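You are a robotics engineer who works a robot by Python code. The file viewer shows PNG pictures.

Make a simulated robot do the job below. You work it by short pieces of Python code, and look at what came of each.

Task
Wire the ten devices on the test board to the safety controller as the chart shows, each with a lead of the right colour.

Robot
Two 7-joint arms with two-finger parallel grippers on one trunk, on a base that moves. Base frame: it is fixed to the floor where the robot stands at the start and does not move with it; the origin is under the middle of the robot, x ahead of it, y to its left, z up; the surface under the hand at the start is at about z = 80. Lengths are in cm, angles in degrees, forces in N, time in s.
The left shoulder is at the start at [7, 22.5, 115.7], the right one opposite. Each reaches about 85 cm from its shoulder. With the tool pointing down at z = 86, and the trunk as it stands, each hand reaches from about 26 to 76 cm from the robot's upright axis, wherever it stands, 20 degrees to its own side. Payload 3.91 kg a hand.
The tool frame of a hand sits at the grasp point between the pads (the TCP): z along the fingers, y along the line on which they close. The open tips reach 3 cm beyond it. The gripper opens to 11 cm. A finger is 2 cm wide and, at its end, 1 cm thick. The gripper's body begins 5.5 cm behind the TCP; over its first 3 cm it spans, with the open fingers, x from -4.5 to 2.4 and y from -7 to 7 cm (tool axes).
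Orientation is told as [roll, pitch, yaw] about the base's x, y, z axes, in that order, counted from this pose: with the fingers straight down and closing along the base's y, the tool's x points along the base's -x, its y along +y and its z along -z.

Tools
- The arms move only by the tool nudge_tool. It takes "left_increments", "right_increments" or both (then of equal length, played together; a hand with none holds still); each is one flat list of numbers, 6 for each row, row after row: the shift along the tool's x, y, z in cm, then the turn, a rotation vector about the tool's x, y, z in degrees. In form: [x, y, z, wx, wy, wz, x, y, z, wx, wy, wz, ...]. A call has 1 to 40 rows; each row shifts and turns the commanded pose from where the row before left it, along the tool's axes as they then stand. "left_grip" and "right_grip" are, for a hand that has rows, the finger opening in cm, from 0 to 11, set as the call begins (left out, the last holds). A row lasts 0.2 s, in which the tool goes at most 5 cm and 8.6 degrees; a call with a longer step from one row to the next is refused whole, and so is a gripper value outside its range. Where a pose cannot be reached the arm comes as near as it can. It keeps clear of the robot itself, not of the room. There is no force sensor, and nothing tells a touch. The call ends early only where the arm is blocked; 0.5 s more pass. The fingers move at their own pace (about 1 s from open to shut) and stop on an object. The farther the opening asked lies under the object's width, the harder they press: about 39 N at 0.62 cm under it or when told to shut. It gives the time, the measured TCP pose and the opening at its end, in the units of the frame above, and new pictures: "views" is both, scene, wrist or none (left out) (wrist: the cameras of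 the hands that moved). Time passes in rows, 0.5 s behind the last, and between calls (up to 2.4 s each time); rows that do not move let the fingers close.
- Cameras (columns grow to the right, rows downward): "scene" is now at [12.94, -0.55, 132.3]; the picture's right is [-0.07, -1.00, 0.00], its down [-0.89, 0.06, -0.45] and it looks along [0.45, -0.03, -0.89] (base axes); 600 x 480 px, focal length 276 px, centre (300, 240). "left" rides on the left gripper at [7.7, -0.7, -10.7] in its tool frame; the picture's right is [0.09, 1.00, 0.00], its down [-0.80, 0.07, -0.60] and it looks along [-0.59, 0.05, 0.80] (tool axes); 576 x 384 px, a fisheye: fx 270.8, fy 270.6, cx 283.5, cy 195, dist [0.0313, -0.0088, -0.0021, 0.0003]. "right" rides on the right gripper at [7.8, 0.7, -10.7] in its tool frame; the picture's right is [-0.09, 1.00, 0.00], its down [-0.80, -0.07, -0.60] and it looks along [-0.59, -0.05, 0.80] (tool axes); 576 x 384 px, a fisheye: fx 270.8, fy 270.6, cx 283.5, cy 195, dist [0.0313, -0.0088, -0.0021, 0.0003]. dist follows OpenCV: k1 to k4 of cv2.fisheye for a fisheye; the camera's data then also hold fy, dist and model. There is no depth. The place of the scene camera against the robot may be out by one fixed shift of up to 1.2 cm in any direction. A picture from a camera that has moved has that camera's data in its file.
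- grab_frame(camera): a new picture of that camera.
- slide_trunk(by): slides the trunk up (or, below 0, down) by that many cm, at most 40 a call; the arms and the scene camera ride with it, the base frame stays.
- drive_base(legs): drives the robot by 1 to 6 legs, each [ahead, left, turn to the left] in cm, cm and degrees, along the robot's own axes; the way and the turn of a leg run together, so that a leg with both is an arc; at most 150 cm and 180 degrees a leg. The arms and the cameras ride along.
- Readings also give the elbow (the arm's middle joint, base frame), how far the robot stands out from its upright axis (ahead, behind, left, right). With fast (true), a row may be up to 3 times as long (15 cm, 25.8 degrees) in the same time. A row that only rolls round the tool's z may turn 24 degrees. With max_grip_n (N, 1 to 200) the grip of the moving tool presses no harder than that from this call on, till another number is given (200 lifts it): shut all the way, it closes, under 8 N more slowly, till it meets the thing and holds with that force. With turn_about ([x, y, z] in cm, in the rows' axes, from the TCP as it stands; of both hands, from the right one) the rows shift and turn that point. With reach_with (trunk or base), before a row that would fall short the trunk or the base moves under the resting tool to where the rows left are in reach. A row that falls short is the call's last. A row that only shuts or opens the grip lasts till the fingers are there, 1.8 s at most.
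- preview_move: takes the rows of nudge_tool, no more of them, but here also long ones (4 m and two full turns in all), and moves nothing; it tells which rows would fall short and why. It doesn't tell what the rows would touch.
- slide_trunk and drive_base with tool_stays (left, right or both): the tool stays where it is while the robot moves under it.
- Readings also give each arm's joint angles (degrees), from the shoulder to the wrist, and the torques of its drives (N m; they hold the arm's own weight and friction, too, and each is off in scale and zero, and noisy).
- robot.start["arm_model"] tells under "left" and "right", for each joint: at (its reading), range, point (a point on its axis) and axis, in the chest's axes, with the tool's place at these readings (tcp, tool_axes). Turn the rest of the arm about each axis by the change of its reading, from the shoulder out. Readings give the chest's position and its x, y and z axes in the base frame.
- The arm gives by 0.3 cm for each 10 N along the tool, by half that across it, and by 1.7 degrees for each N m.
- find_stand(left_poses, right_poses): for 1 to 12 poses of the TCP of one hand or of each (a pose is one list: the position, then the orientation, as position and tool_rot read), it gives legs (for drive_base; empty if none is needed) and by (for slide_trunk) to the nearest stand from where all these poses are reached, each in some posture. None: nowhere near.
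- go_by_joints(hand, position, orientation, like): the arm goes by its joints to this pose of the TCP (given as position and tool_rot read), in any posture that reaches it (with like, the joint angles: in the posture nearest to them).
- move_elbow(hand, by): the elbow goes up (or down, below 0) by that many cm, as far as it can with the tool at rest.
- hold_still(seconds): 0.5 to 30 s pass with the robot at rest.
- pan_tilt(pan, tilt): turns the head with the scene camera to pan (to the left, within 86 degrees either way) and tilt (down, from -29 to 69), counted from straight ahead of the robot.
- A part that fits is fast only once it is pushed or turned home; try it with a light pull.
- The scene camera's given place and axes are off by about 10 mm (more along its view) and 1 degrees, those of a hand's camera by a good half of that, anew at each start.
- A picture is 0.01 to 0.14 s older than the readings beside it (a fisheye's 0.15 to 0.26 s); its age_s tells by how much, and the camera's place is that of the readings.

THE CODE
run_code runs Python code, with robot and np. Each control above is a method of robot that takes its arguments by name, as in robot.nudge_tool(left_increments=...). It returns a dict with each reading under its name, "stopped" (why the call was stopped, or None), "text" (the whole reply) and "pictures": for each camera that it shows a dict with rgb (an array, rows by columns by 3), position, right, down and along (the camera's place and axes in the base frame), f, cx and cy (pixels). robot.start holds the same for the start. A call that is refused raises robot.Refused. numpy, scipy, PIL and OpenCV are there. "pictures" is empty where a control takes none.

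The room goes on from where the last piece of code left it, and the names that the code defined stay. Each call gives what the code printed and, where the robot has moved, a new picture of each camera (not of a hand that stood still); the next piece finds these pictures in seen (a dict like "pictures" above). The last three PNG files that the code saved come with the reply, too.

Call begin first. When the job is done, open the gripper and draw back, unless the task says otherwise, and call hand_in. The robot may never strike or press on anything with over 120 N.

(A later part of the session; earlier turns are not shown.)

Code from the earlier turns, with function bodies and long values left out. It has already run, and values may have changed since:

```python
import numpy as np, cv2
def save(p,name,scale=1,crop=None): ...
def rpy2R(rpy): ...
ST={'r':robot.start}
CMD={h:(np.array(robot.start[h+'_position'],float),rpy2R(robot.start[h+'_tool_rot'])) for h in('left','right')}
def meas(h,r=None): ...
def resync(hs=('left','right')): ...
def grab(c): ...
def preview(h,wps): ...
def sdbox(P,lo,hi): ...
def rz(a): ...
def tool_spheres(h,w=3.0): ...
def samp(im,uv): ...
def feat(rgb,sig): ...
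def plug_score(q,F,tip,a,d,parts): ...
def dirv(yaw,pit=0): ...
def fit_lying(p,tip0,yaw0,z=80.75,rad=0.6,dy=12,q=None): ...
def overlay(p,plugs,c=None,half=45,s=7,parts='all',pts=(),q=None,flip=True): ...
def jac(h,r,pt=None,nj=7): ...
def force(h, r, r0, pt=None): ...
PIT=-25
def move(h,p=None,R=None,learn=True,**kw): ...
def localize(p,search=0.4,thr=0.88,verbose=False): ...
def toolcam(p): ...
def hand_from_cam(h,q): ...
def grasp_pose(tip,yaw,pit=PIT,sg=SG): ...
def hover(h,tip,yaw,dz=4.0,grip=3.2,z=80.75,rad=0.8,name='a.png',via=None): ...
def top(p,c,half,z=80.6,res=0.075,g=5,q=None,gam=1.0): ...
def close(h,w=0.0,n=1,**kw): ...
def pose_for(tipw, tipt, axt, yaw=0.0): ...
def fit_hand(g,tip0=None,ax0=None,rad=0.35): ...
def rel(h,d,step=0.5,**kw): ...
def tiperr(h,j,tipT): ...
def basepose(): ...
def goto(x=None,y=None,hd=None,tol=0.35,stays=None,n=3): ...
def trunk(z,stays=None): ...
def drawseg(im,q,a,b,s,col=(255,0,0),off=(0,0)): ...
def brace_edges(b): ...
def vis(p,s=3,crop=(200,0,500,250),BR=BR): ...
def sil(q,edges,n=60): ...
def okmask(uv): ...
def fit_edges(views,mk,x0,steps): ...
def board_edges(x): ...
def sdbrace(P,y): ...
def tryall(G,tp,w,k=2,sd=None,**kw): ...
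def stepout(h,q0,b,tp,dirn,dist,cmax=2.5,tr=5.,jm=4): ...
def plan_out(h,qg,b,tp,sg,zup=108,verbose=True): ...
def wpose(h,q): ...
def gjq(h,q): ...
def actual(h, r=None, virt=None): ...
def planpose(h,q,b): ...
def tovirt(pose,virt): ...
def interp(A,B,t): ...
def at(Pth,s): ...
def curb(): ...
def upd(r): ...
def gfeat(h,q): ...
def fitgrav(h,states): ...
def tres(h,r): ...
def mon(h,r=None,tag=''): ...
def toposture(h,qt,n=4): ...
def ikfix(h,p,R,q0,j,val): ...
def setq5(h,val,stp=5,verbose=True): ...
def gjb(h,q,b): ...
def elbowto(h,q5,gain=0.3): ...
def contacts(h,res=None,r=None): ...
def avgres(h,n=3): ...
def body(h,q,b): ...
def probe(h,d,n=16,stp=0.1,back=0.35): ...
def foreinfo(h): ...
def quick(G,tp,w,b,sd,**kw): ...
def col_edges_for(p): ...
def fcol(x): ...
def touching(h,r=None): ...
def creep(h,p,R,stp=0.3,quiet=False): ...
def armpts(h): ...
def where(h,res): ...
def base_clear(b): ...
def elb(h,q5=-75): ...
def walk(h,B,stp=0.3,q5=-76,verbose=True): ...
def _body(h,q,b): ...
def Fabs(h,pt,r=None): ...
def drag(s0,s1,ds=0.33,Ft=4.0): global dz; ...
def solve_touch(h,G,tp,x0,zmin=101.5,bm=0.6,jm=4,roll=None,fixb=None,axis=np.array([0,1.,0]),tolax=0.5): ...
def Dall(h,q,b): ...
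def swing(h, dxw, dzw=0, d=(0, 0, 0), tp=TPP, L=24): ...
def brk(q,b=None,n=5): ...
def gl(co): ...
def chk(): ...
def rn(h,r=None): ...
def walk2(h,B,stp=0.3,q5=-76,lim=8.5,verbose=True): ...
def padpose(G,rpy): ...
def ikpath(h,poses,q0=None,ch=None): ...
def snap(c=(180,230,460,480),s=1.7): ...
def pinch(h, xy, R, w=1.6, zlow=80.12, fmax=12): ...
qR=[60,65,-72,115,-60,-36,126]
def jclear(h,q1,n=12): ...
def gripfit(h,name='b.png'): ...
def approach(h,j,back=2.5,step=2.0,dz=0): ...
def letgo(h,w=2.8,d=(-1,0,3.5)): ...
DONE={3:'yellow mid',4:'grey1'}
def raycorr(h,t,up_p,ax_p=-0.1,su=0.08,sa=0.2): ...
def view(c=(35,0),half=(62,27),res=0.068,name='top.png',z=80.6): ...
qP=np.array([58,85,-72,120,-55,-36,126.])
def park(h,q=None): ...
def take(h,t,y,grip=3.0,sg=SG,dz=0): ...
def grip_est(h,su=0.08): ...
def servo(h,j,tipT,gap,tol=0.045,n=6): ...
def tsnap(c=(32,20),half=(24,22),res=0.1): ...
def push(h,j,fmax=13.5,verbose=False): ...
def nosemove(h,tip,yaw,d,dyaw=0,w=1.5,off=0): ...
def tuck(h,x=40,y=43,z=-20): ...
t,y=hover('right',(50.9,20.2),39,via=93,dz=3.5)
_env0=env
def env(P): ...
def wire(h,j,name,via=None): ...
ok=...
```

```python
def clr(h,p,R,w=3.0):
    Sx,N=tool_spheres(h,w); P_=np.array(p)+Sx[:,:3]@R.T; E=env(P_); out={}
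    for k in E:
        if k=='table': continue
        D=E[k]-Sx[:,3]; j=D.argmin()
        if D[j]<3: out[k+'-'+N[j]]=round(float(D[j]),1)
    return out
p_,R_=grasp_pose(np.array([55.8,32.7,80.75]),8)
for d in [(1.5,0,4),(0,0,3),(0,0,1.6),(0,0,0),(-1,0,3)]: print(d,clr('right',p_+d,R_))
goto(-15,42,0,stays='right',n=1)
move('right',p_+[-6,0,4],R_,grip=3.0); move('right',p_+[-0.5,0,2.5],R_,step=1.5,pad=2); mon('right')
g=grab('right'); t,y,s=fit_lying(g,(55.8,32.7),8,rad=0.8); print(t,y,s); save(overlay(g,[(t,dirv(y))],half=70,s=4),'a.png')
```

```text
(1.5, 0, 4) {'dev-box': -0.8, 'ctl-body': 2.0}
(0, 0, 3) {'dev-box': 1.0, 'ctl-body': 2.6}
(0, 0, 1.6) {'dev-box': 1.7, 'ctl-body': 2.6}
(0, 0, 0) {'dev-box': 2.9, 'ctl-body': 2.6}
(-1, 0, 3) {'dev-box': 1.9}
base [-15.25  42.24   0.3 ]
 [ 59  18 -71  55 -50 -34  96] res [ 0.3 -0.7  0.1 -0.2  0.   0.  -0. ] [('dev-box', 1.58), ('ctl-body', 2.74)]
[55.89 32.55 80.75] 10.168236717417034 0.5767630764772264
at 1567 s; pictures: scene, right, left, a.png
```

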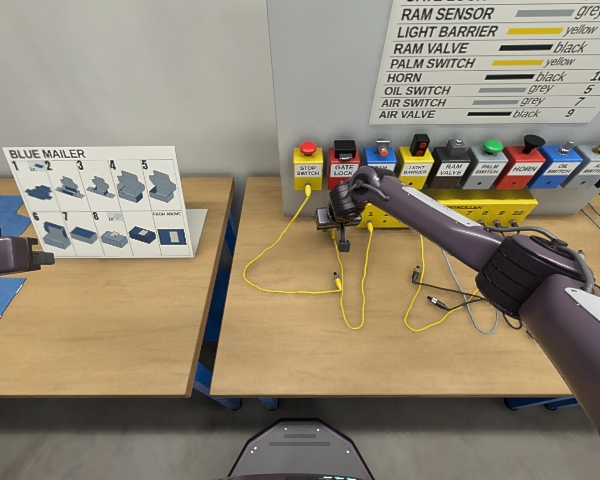

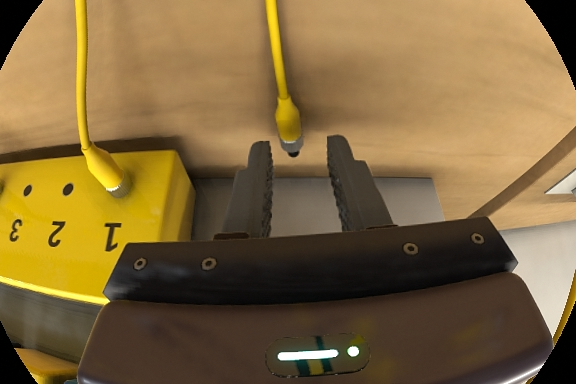

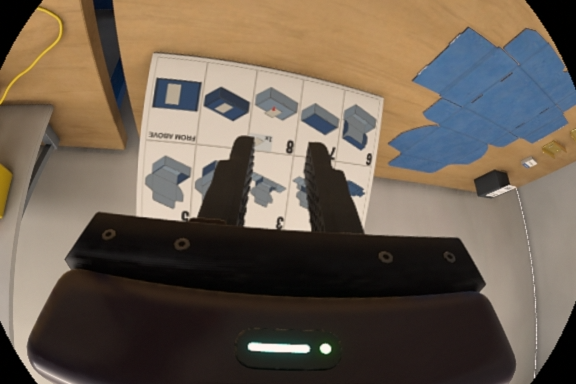

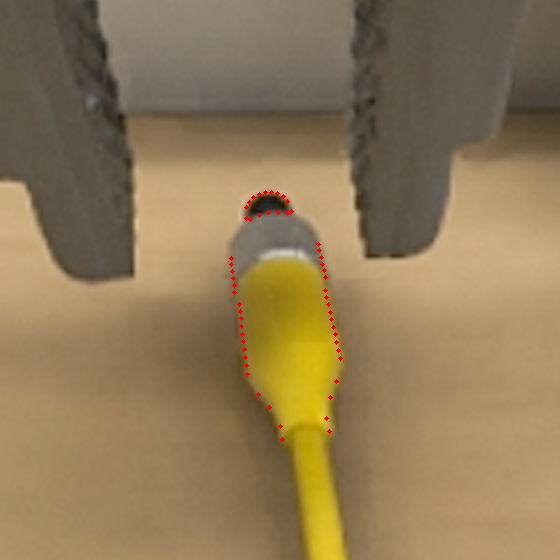

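```python
if take('right',t,y,grip=2.8):
    rel('right',[-1.5,0,2],step=1.0); rel('right',[-5,0,4],step=1.5); ok=wire('right',11,'YA',via=[(44,30.8,101.3)])
    if ok: move('right',(40,28,108),None); move('right',(34,18,108),None); gjq('right',np.array(qR,float)); goto(-17,25,0,n=1); park('right'); gs=view((35,22),(38,27),res=0.05)
```

```text
at [-0.13 -0.17  0.01] width 1.34 F [-0.6 -0.   0.9]
 [ 77  28 -77  80 -77 -31 134] res [ 0.1  0.4 -0.2  0.2  0.  -0.1  0. ] []
in hand: up 0.03 side 0.09 ang 0.1 -0.4 score 0.73 width 1.34
  tip: up 0.09 axial -0.10
   [-2.58 -0.16  0.1 ] n7 [-1.34 -0.05 -0.09] n5 [-1.31 -0.05 -0.08] n5 [-1.37  0.07  0.06] n5 [-1.31 -0.03 -0.03] n5
   [-1.31 -0.04 -0.03] n5 [-0.37  0.11  0.02] n5 [-0.32  0.03  0.03] n5
-0.17:-0.31/0 -0.02:-0.06/0 0.13:0.11/2 0.28:0.13/1 0.43:0.22/2 0.58:0.32/4 0.73:0.49/4 0.88:0.58/8 1.03:0.63/8 1.18:0.69/11 1.33:0.84/9 1.48:1.09/9 1.63:1.14/10 1.78:1.14/13 1.93:1.15/17 | lateral [ 0.   -0.01] [-1.6  1. ] n 5
pull 1.25:1.15/4.9 1.05:1.16/-0.9 0.90:1.11/-5.5 HELD
reseat [ 1.15 -0.   -0.01] [-9.6 -0.9 -2. ]
base [-17.22  24.82   0.1 ]
at 1604 s; pictures: scene, right, left, b.png, top.png
```

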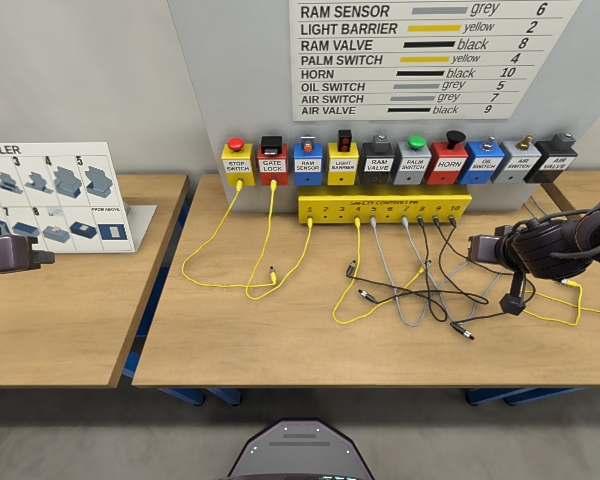

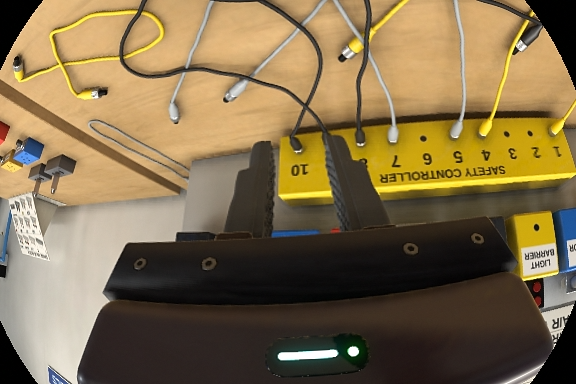

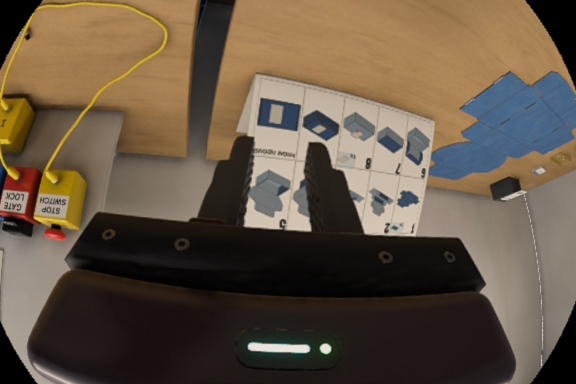

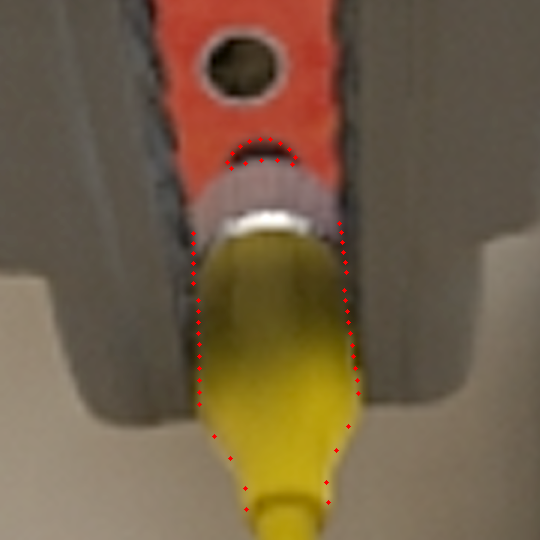

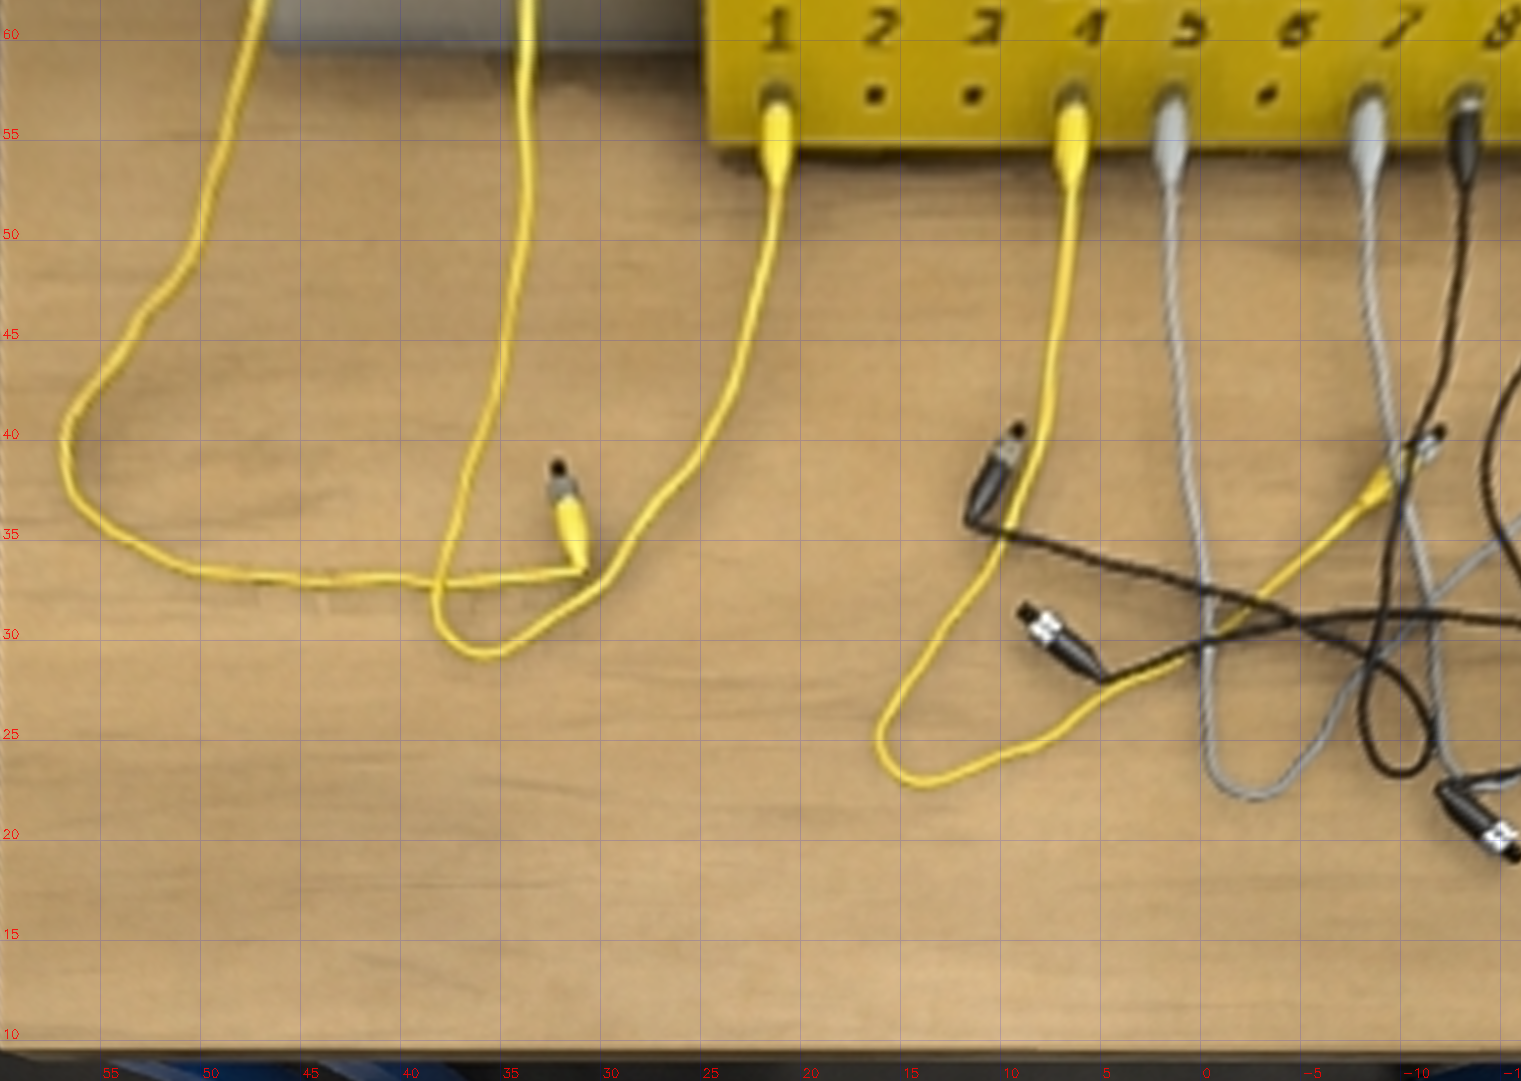

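```python
gjq('right',np.array(qR,float)); goto(-21,-22,0,n=2); print(meas('left')[0],meas('right')[0])
p_,R_=grasp_pose(np.array([34.3,-43.3,80.75]),65)
r=preview('right',[(p_+[0,0,12],R_),(p_,R_)])
t,y=hover('right',(34.3,-43.3),65,via=95); mon('right')
```

```text
base [-21.03 -21.79   0.  ]
[ 19.19  21.3  109.05] [ 29.93 -46.81  97.36]
every row is in reach
plug [ 34.58 -42.69  80.75] 67.9 score 0.67
 [ 58  53 -76  81 -56   1  46] res [-0.7  0.2 -0.   0.1  0.1 -0.1  0. ] []
at 1612 s; pictures: scene, right, left, a.png
```

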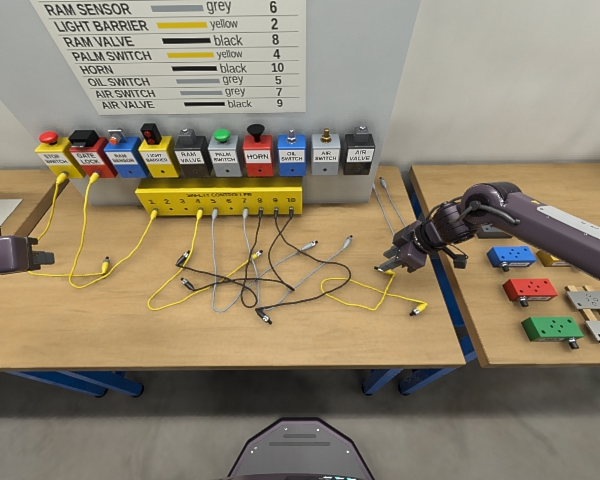

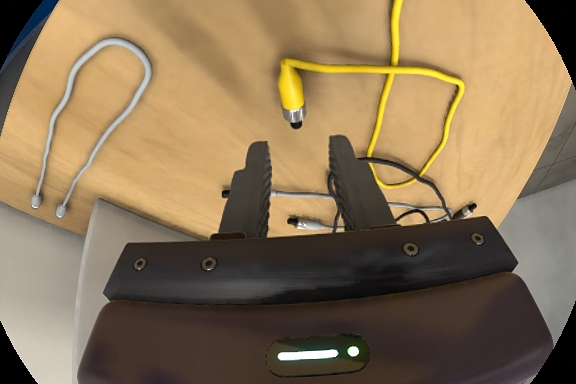

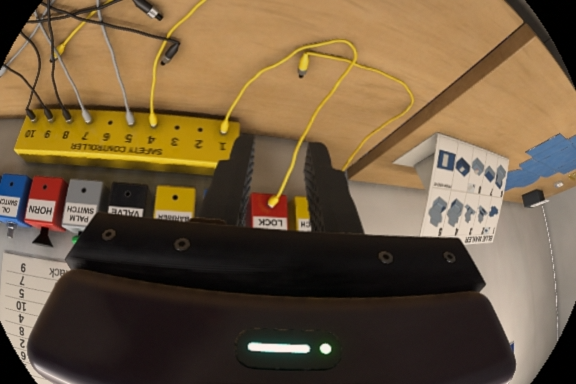

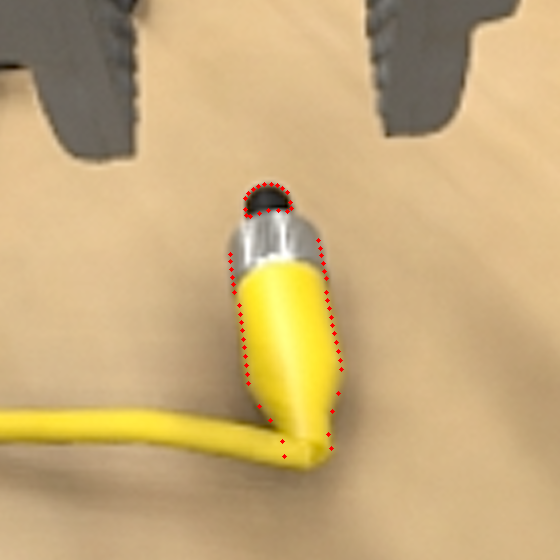

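```python
if take('right',t,y):
    rel('right',[0,0,4],step=1.5,pad=1); grip_est('right'); ims=[]; C_=(230,100,480,380)
    move('right',(31,-45,100),[0,-40,45],step=1.5,rstep=5,pad=1); snap(C_,1.5)
    move('right',(31,-45,112),[0,-55,25],step=1.5,rstep=5,pad=1); trunk(136); snap(C_,1.5)
    trunk(142); resync(); move('right',(31,-45,133),[0,-65,15],step=1.2,pad=1); snap(C_,1.5)
    move('right',(32,-44,143),[0,-72,15],step=1.0,pad=1); snap(C_,1.5)
    move('right',(32,-44,152),[0,-75,15],step=1.0,pad=3); snap(C_,1.5); save(np.hstack(ims),'s.png'); mon('right')
```

```text
at [ 0.15  0.05 -0.1 ] width 1.36 F [ 0.6  0.2 -0.4]
in hand: up 0.03 side 0.10 ang -0.2 -0.6 score 1.30 width 1.36
  tip: up 0.17 axial -0.23
 [ 89  71 -44 126 -67 -20 124] res [ 0.   0.4  0.3  0.1  0.2 -0.1 -0. ] []
at 1631 s; pictures: scene, right, left, b.png, s.png
```

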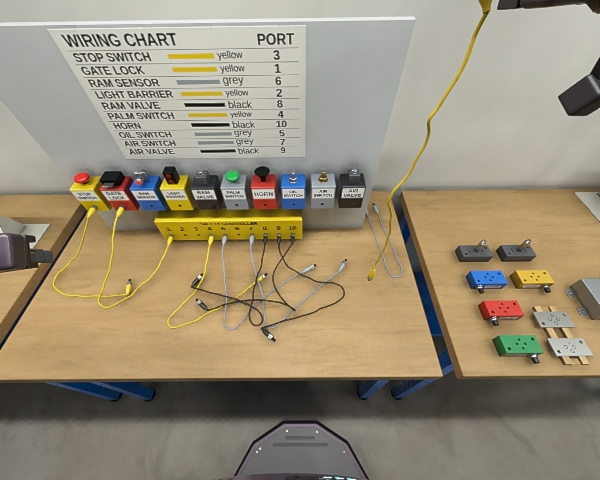

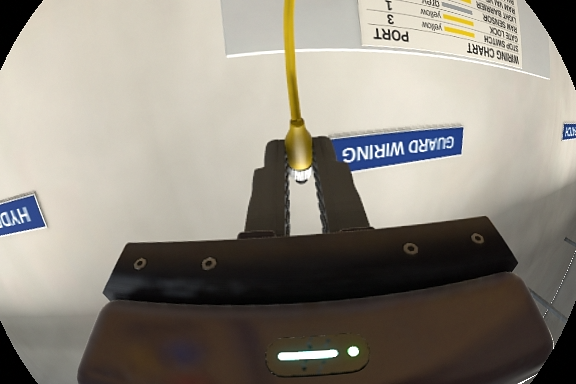

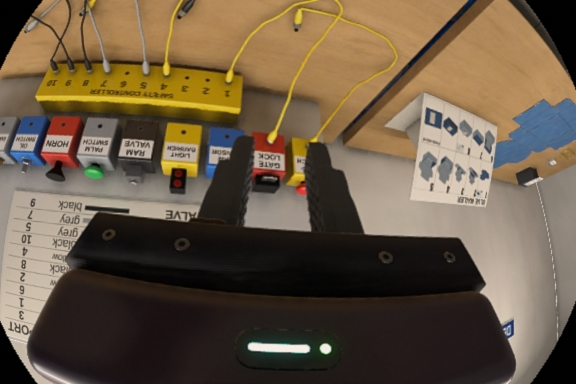

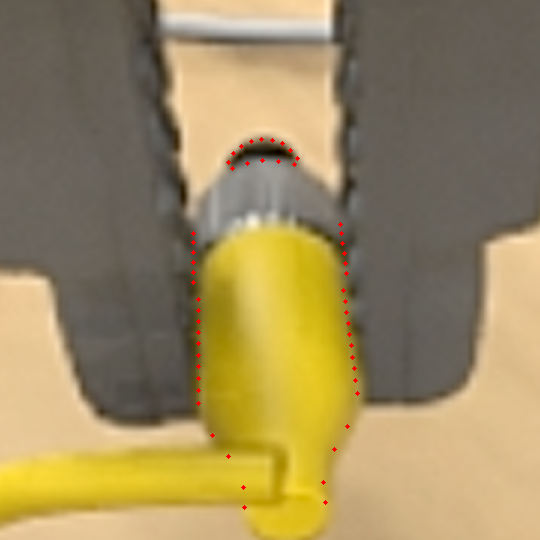

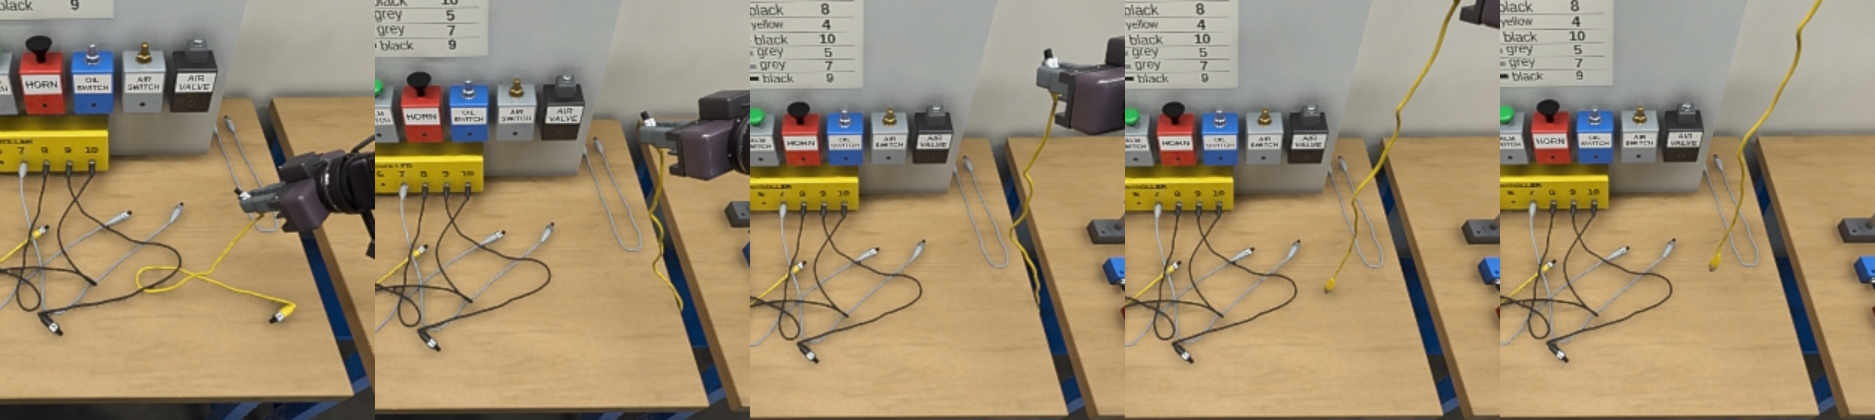

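```python
ims=[]; C_=(200,120,480,400)
goto(-31,0,None,n=1); goto(-31,25,None,n=1); goto(-31,48,None,n=1); r=upd(robot.pan_tilt(pan=-15,tilt=50)); upd(robot.hold_still(seconds=5)); resync(); p_=CMD['right'][0]; print(p_); snap(C_,1.4)
move('right',(23,27,142),None,step=0.8,pad=1); snap(C_,1.4)
goto(-24,43,None,n=1); trunk(138); snap(C_,1.4)
goto(-17,38,None,n=1); trunk(131); snap(C_,1.4); resync()
move('right',(38,17,115),[0,-50,5],step=1.2,pad=1); snap(C_,1.4); save(np.hstack(ims),'s.png'); mon('right')
```

```text
base [-31.31  -0.12   0.4 ]
base [-30.89  25.13  -0.2 ]
base [-30.61  47.65   0.  ]
[ 21.95  25.47 152.09]
base [-24.54  43.27   0.  ]
base [-16.64  37.41   0.1 ]
 [ 68  62 -59 123 -68 -40 129] res [ 1.  -0.7  0.1  0.1 -0.  -0.2  0. ] []
at 1661 s; pictures: scene, right, left, s.png
```

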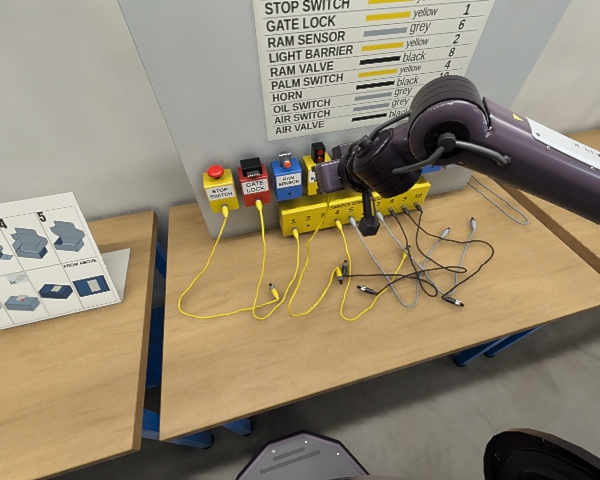

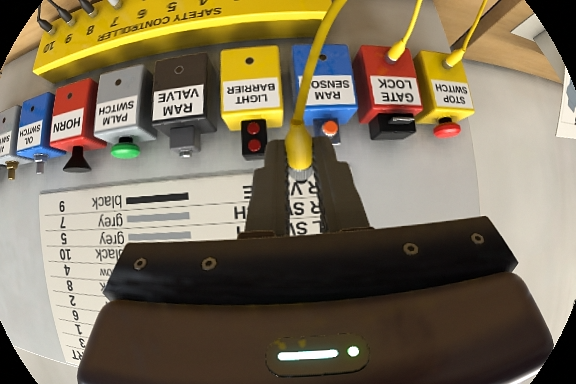

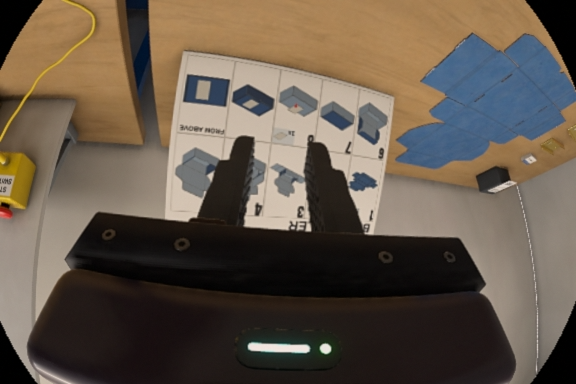

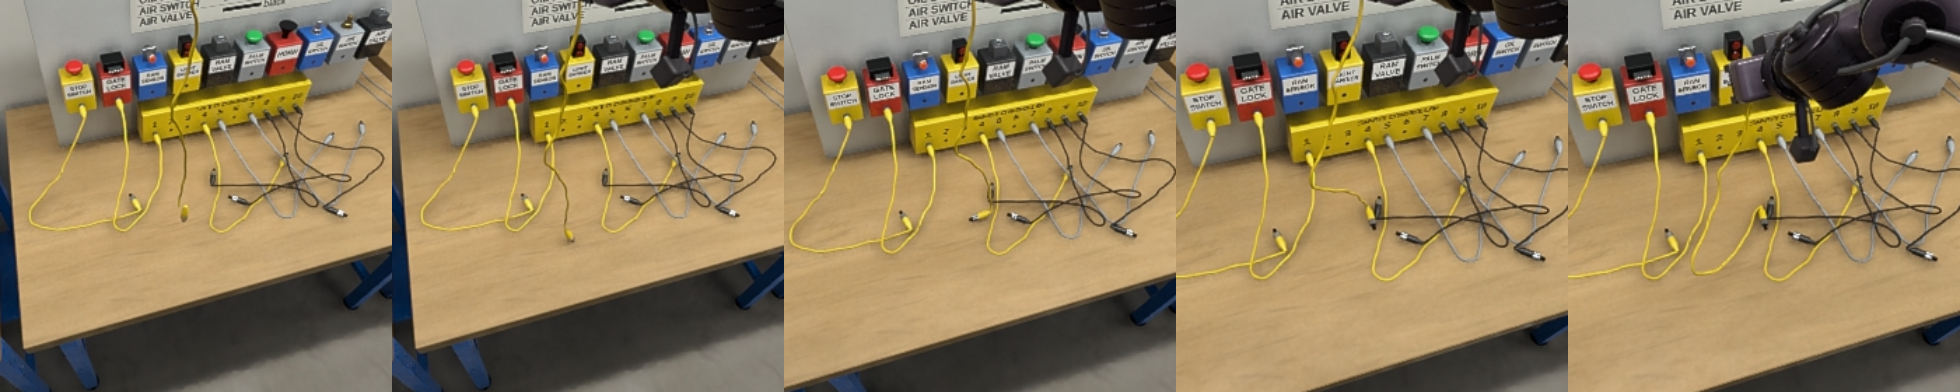

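```python
move('right',(38,17,100),[0,-30,0],step=1.2)
ok=wire('right',1,'YH',via=[(41,17,89)])
if ok: move('right',(40,18,92),[0,PIT,0]); move('right',(33,31,92),[0,PIT,10],pad=2); g=grab('right'); save(g,'c.png',2); gs=view((35,22),(38,27),res=0.05)
```

```text
[ 59  34 -75  67 -49 -31 105] res [-0.4  0.2 -0.2 -0.1  0.1 -0.  -0. ] []
in hand: up 0.04 side 0.10 ang 0.2 -0.1 score 0.94 width 1.36
  tip: up 0.17 axial -0.21
   [-2.26  0.09 -0.04] n3 [-1.52 -0.08 -0.02] n2 [-1.5  -0.07 -0.02] n2
   [-1.5  -0.07 -0.02] n2 [-0.32 -0.09 -0.08] n2 [-0.32 -0.09 -0.04] n2 [-0.28  0.01  0.05] n2 [-0.29  0.03 -0.01] n2
-0.14:-0.08/1 0.01:-0.08/-1 0.16:0.08/-1 0.31:0.15/1 0.46:0.22/2 0.61:0.32/4 0.76:0.50/6 0.91:0.57/6 1.06:0.60/8 1.21:0.62/10 1.36:0.95/9 1.51:1.05/11 1.66:1.11/12 1.81:1.11/14 | lateral [-0.  0.] [-2.   0.5] n 2
pull 1.21:1.14/4.8 1.01:1.09/-1.3 0.86:1.13/-3.8 HELD
reseat [1.09 0.   0.01] [-8.5 -0.5 -1.4]
at 1687 s; pictures: scene, right, b.png, c.png, top.png
```

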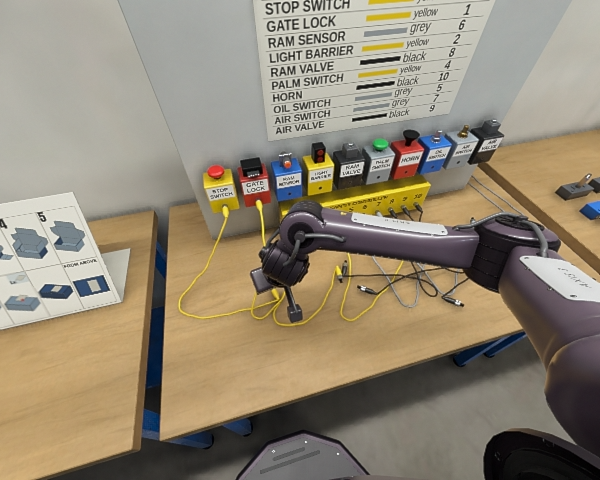

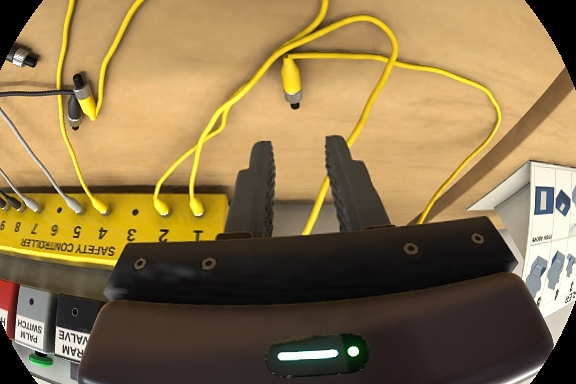

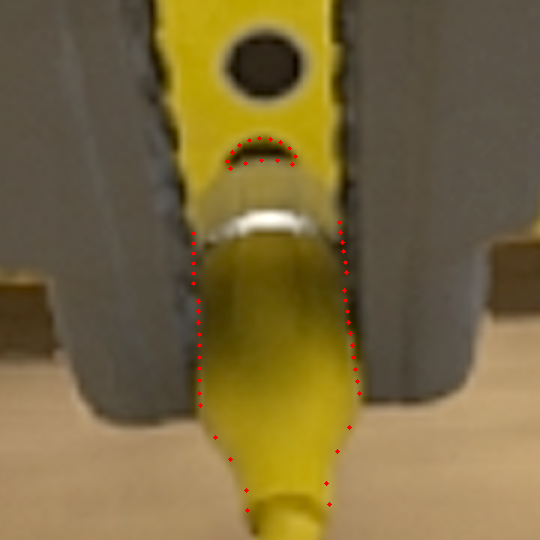

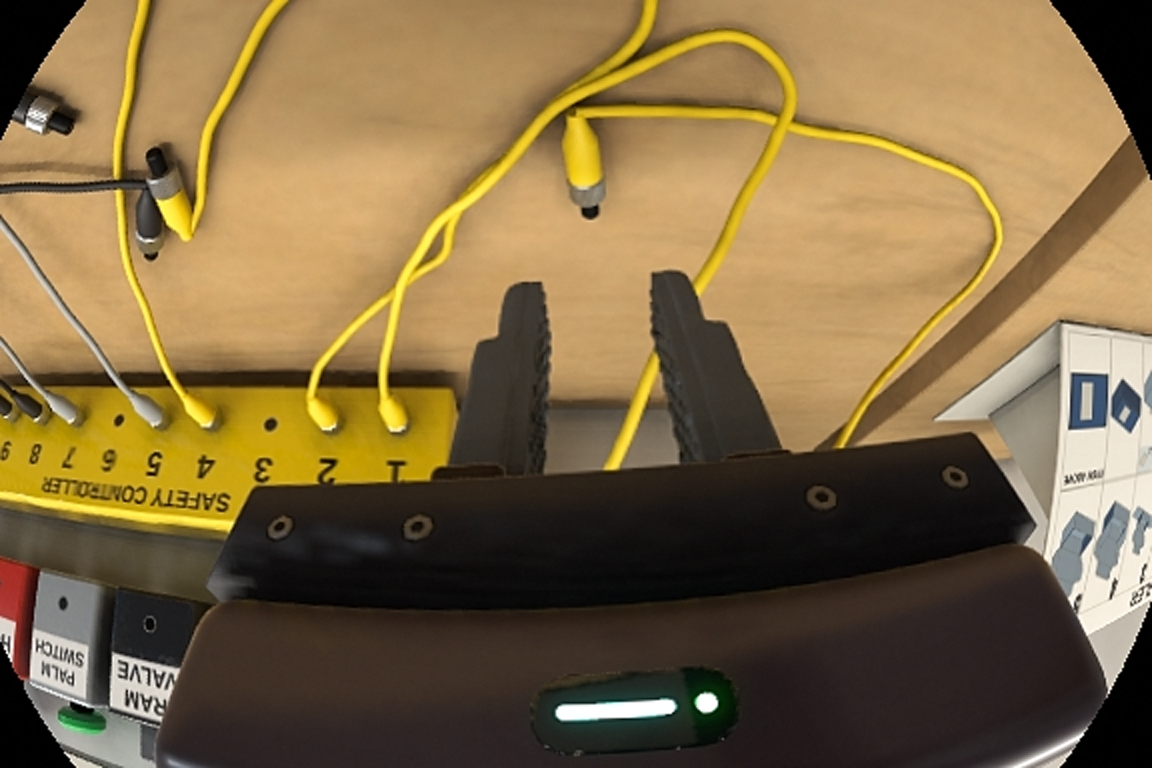

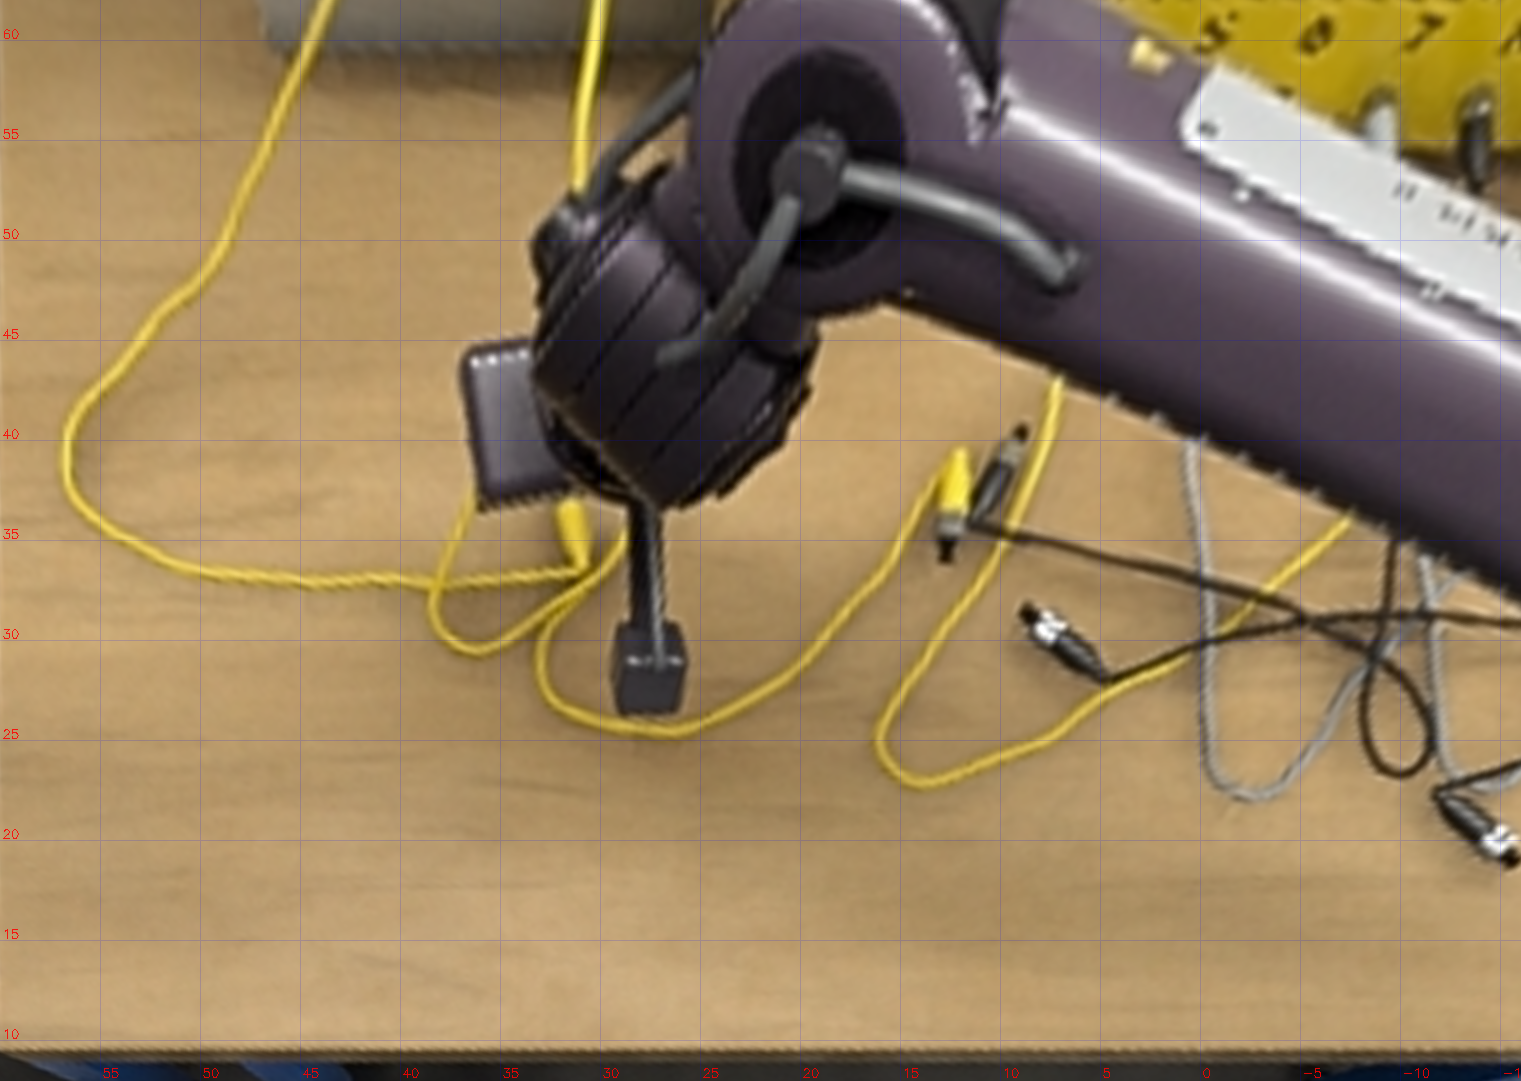

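```python
p_,R_=grasp_pose(np.array([38.7,32.2,80.75]),12)
move('right',p_+[0.3,0,3.5],R_,grip=2.5,step=1.5,pad=2); g=grab('right'); t,y,s=fit_lying(g,(38.7,32.2),12,rad=0.8); print(t,y,s); save(overlay(g,[(t,dirv(y))],half=70,s=4),'a.png')
if s>0.45 and take('right',t,y,grip=2.4):
    rel('right',[0,0,3.5],step=1.5,pad=1); grip_est('right'); move('right',(36,22,92),[0,PIT,0],step=1.5); move('right',(42,13,91),[0,PIT,0],step=1.5); approach('right',2,step=1.5)
    g=grab('right'); save(g,'c.png',1.5); mon('right')
```

```text
[38.95 32.2  80.75] 12.91301073449893 0.6347763261829431
at [ 0.15 -0.03  0.03] width 1.35 F [ 0.8  0.6 -1.8]
in hand: up -0.01 side 0.14 ang 0.7 -0.7 score 1.13 width 1.35
  tip: up 0.06 axial -0.12
 [ 58  39 -75  67 -48 -27 102] res [-0.5  0.6 -0.1 -0.1  0.1  0.  -0. ] []
at 1699 s; pictures: scene, right, a.png, b.png, c.png
```

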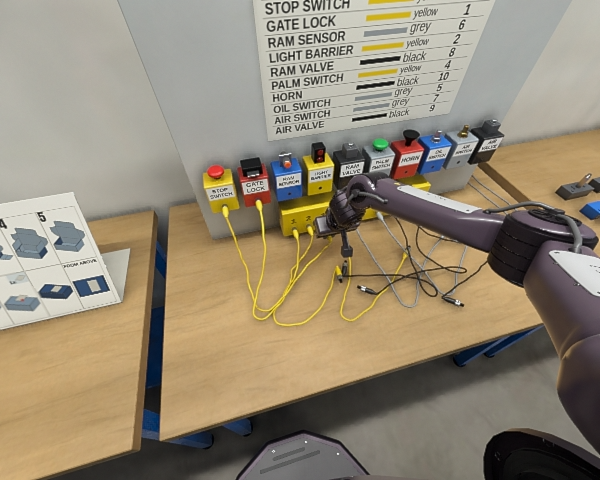

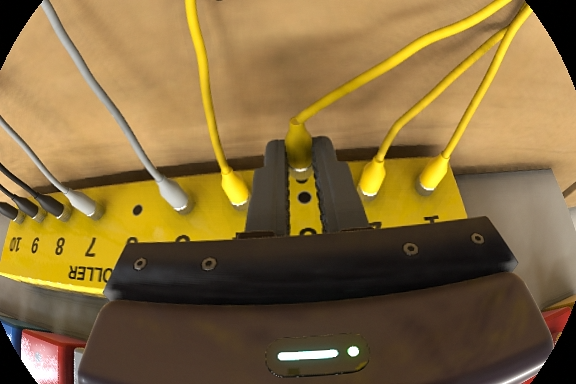

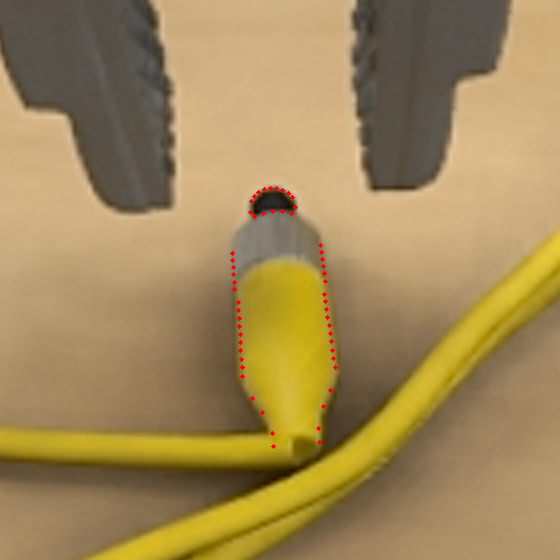

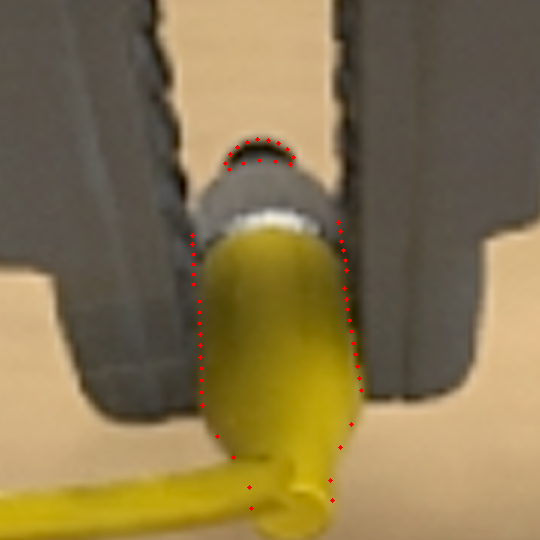

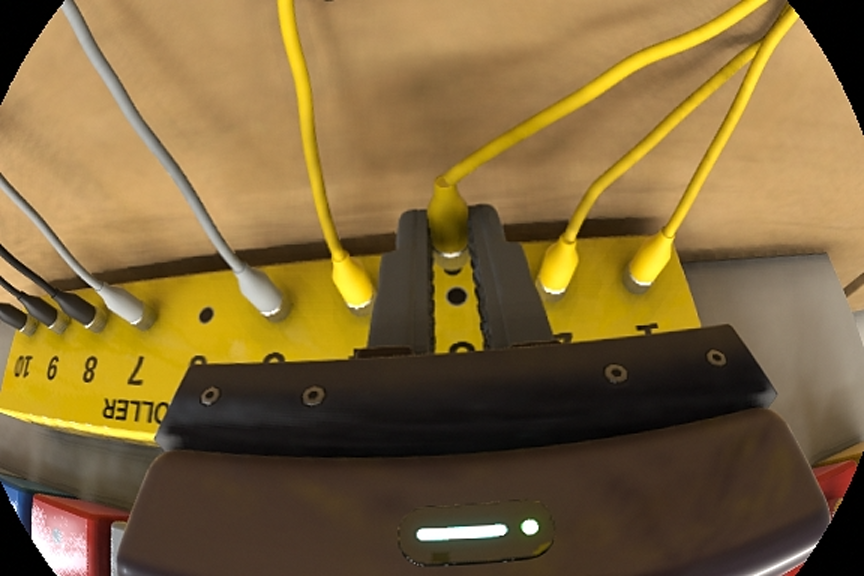

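```python
ok=push('right',2)
if ok:
    letgo('right',w=2.6,d=(-1.5,0,3.5)); DONE[2]='YB'; move('right',(40,12,93),[0,PIT,0]); move('right',(37,12,89),[0,-5,0],grip=6,pad=2); g=grab('right'); save(top(g,(35,11),(9,8),z=80.7,res=0.02,g=2,gam=0.8),'a.png'); mon('right')
```

```text
[-2.46 -0.08 -0.12] n2 [-1.42 -0.03  0.11] n1 [-1.31 -0.12 -0.03] n1 [-1.43  0.05  0.  ] n1
   [-1.43  0.05  0.  ] n1 [-0.25  0.06  0.08] n1 [-0.2  -0.03 -0.01] n1
-0.05:-0.06/1 0.10:0.09/0 0.25:0.09/1 0.40:0.35/3 0.55:0.27/3 0.70:0.39/4 0.85:0.58/5 1.00:0.53/7 1.15:0.65/9 1.30:0.71/11 1.45:1.09/10 1.60:1.19/10 1.75:1.20/13 1.90:1.20/15 | lateral [-0.03 -0.07] [1.5 0.7] n 1
pull 1.30:1.11/6.0 1.10:1.16/1.6 0.95:1.18/-3.8 HELD
reseat [ 1.15  0.01 -0.06] [-9.7  2.3 -0.7]
 [ 60  43 -72  77 -76 -22 117] res [ 0.2 -0.5 -0.5 -0.2  0.  -0.1 -0. ] []
at 1717 s; pictures: scene, right, a.png
```

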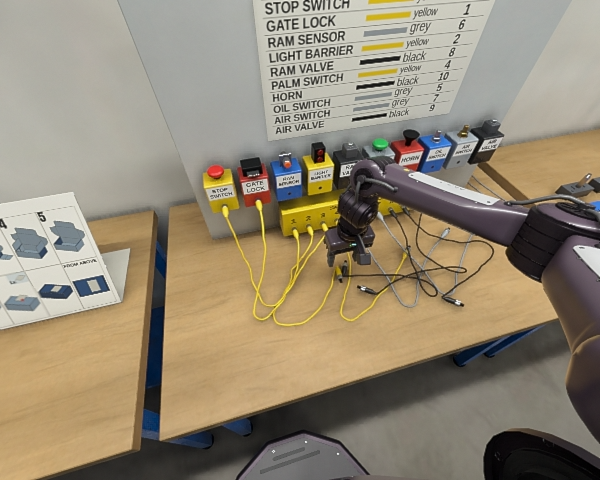

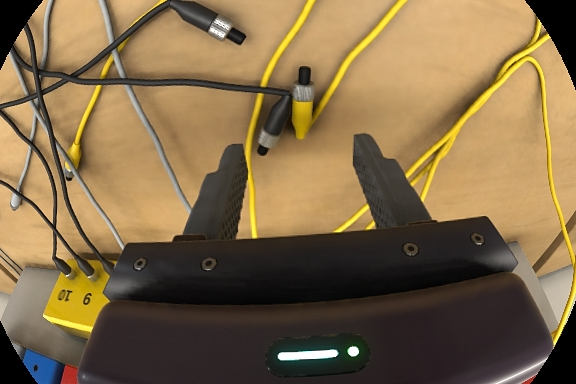

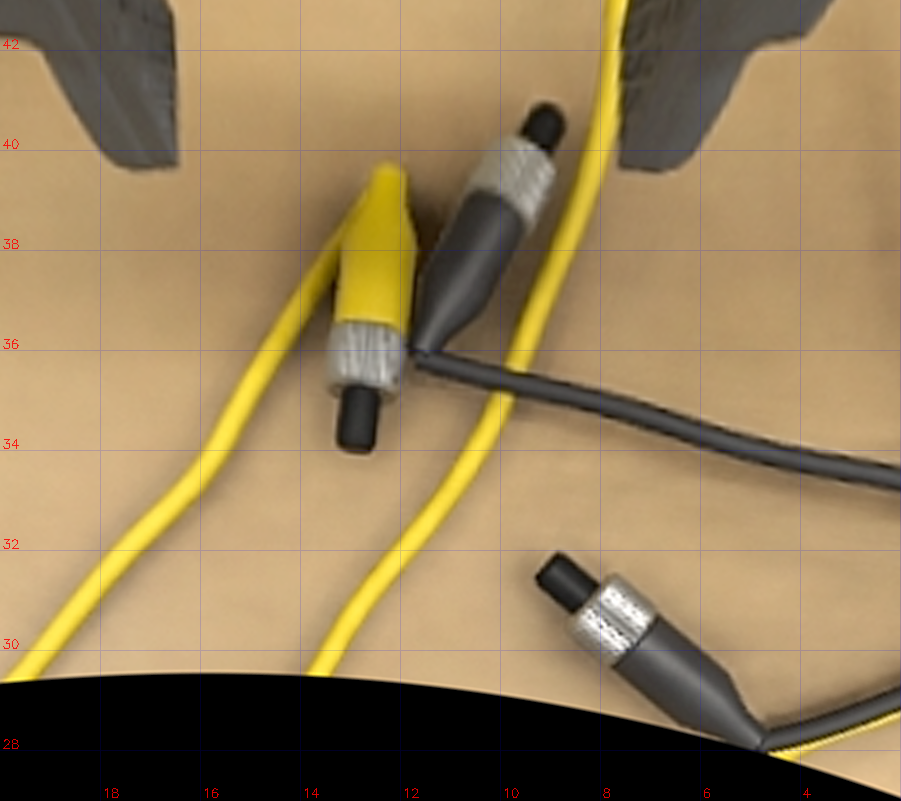

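```python
t,y,s=fit_lying(g,(34.0,12.9),174,rad=0.5,dy=8); print(t,y,s)
trunk(126,stays='right')
Rg=rpy2R([0,0,y-180]); c_=t+0.22*dirv(y)
move('right',np.r_[c_[:2]+[2,0],87],Rg,grip=1.4,pad=2); g=grab('right'); t,y,s=fit_lying(g,t,y,rad=0.4,dy=4); print(t,y,s); c_=t+0.22*dirv(y)
W=[((34,14,86.5),[0,0,20]),((34,14.5,86.5),[0,0,70]),((36,15,86),[0,0,125]),((36,15,83.7),[0,0,125])]
r=preview('right',[(np.r_[c_[:2],83.4],Rg)]+W)
if 'fall short' not in r['text'] and pinch('right',c_[:2],Rg,w=1.4,zlow=80.42,fmax=20):
    rel('right',[0,0,2.5],step=1.0)
    for p_,rp in W: move('right',p_,rp,step=1.0,rstep=6)
    mon('right'); close('right',2.2,max_grip_n=200); rel('right',[0,0,7],step=2,pad=2); g=grab('right'); save(top(g,(35,14),(10,9),z=80.7,res=0.022,g=2,gam=0.8),'a.png')
```

```text
[34.01 12.9  80.75] 173.0881622633786 0.6896095613545594
[34.07 13.07 80.75] 173.27177246622733 0.6901000096975641
every row is in reach
down [-0.03  0.07  0.17] [ 0.4 -0.5 -0.2]
width 0.71
 [  84   36 -112   78  -64    0    8] res [ 0.4  0.2  0.1  0.2  0.1 -0.1 -0. ] []
at 1734 s; pictures: scene, right, left, a.png
```

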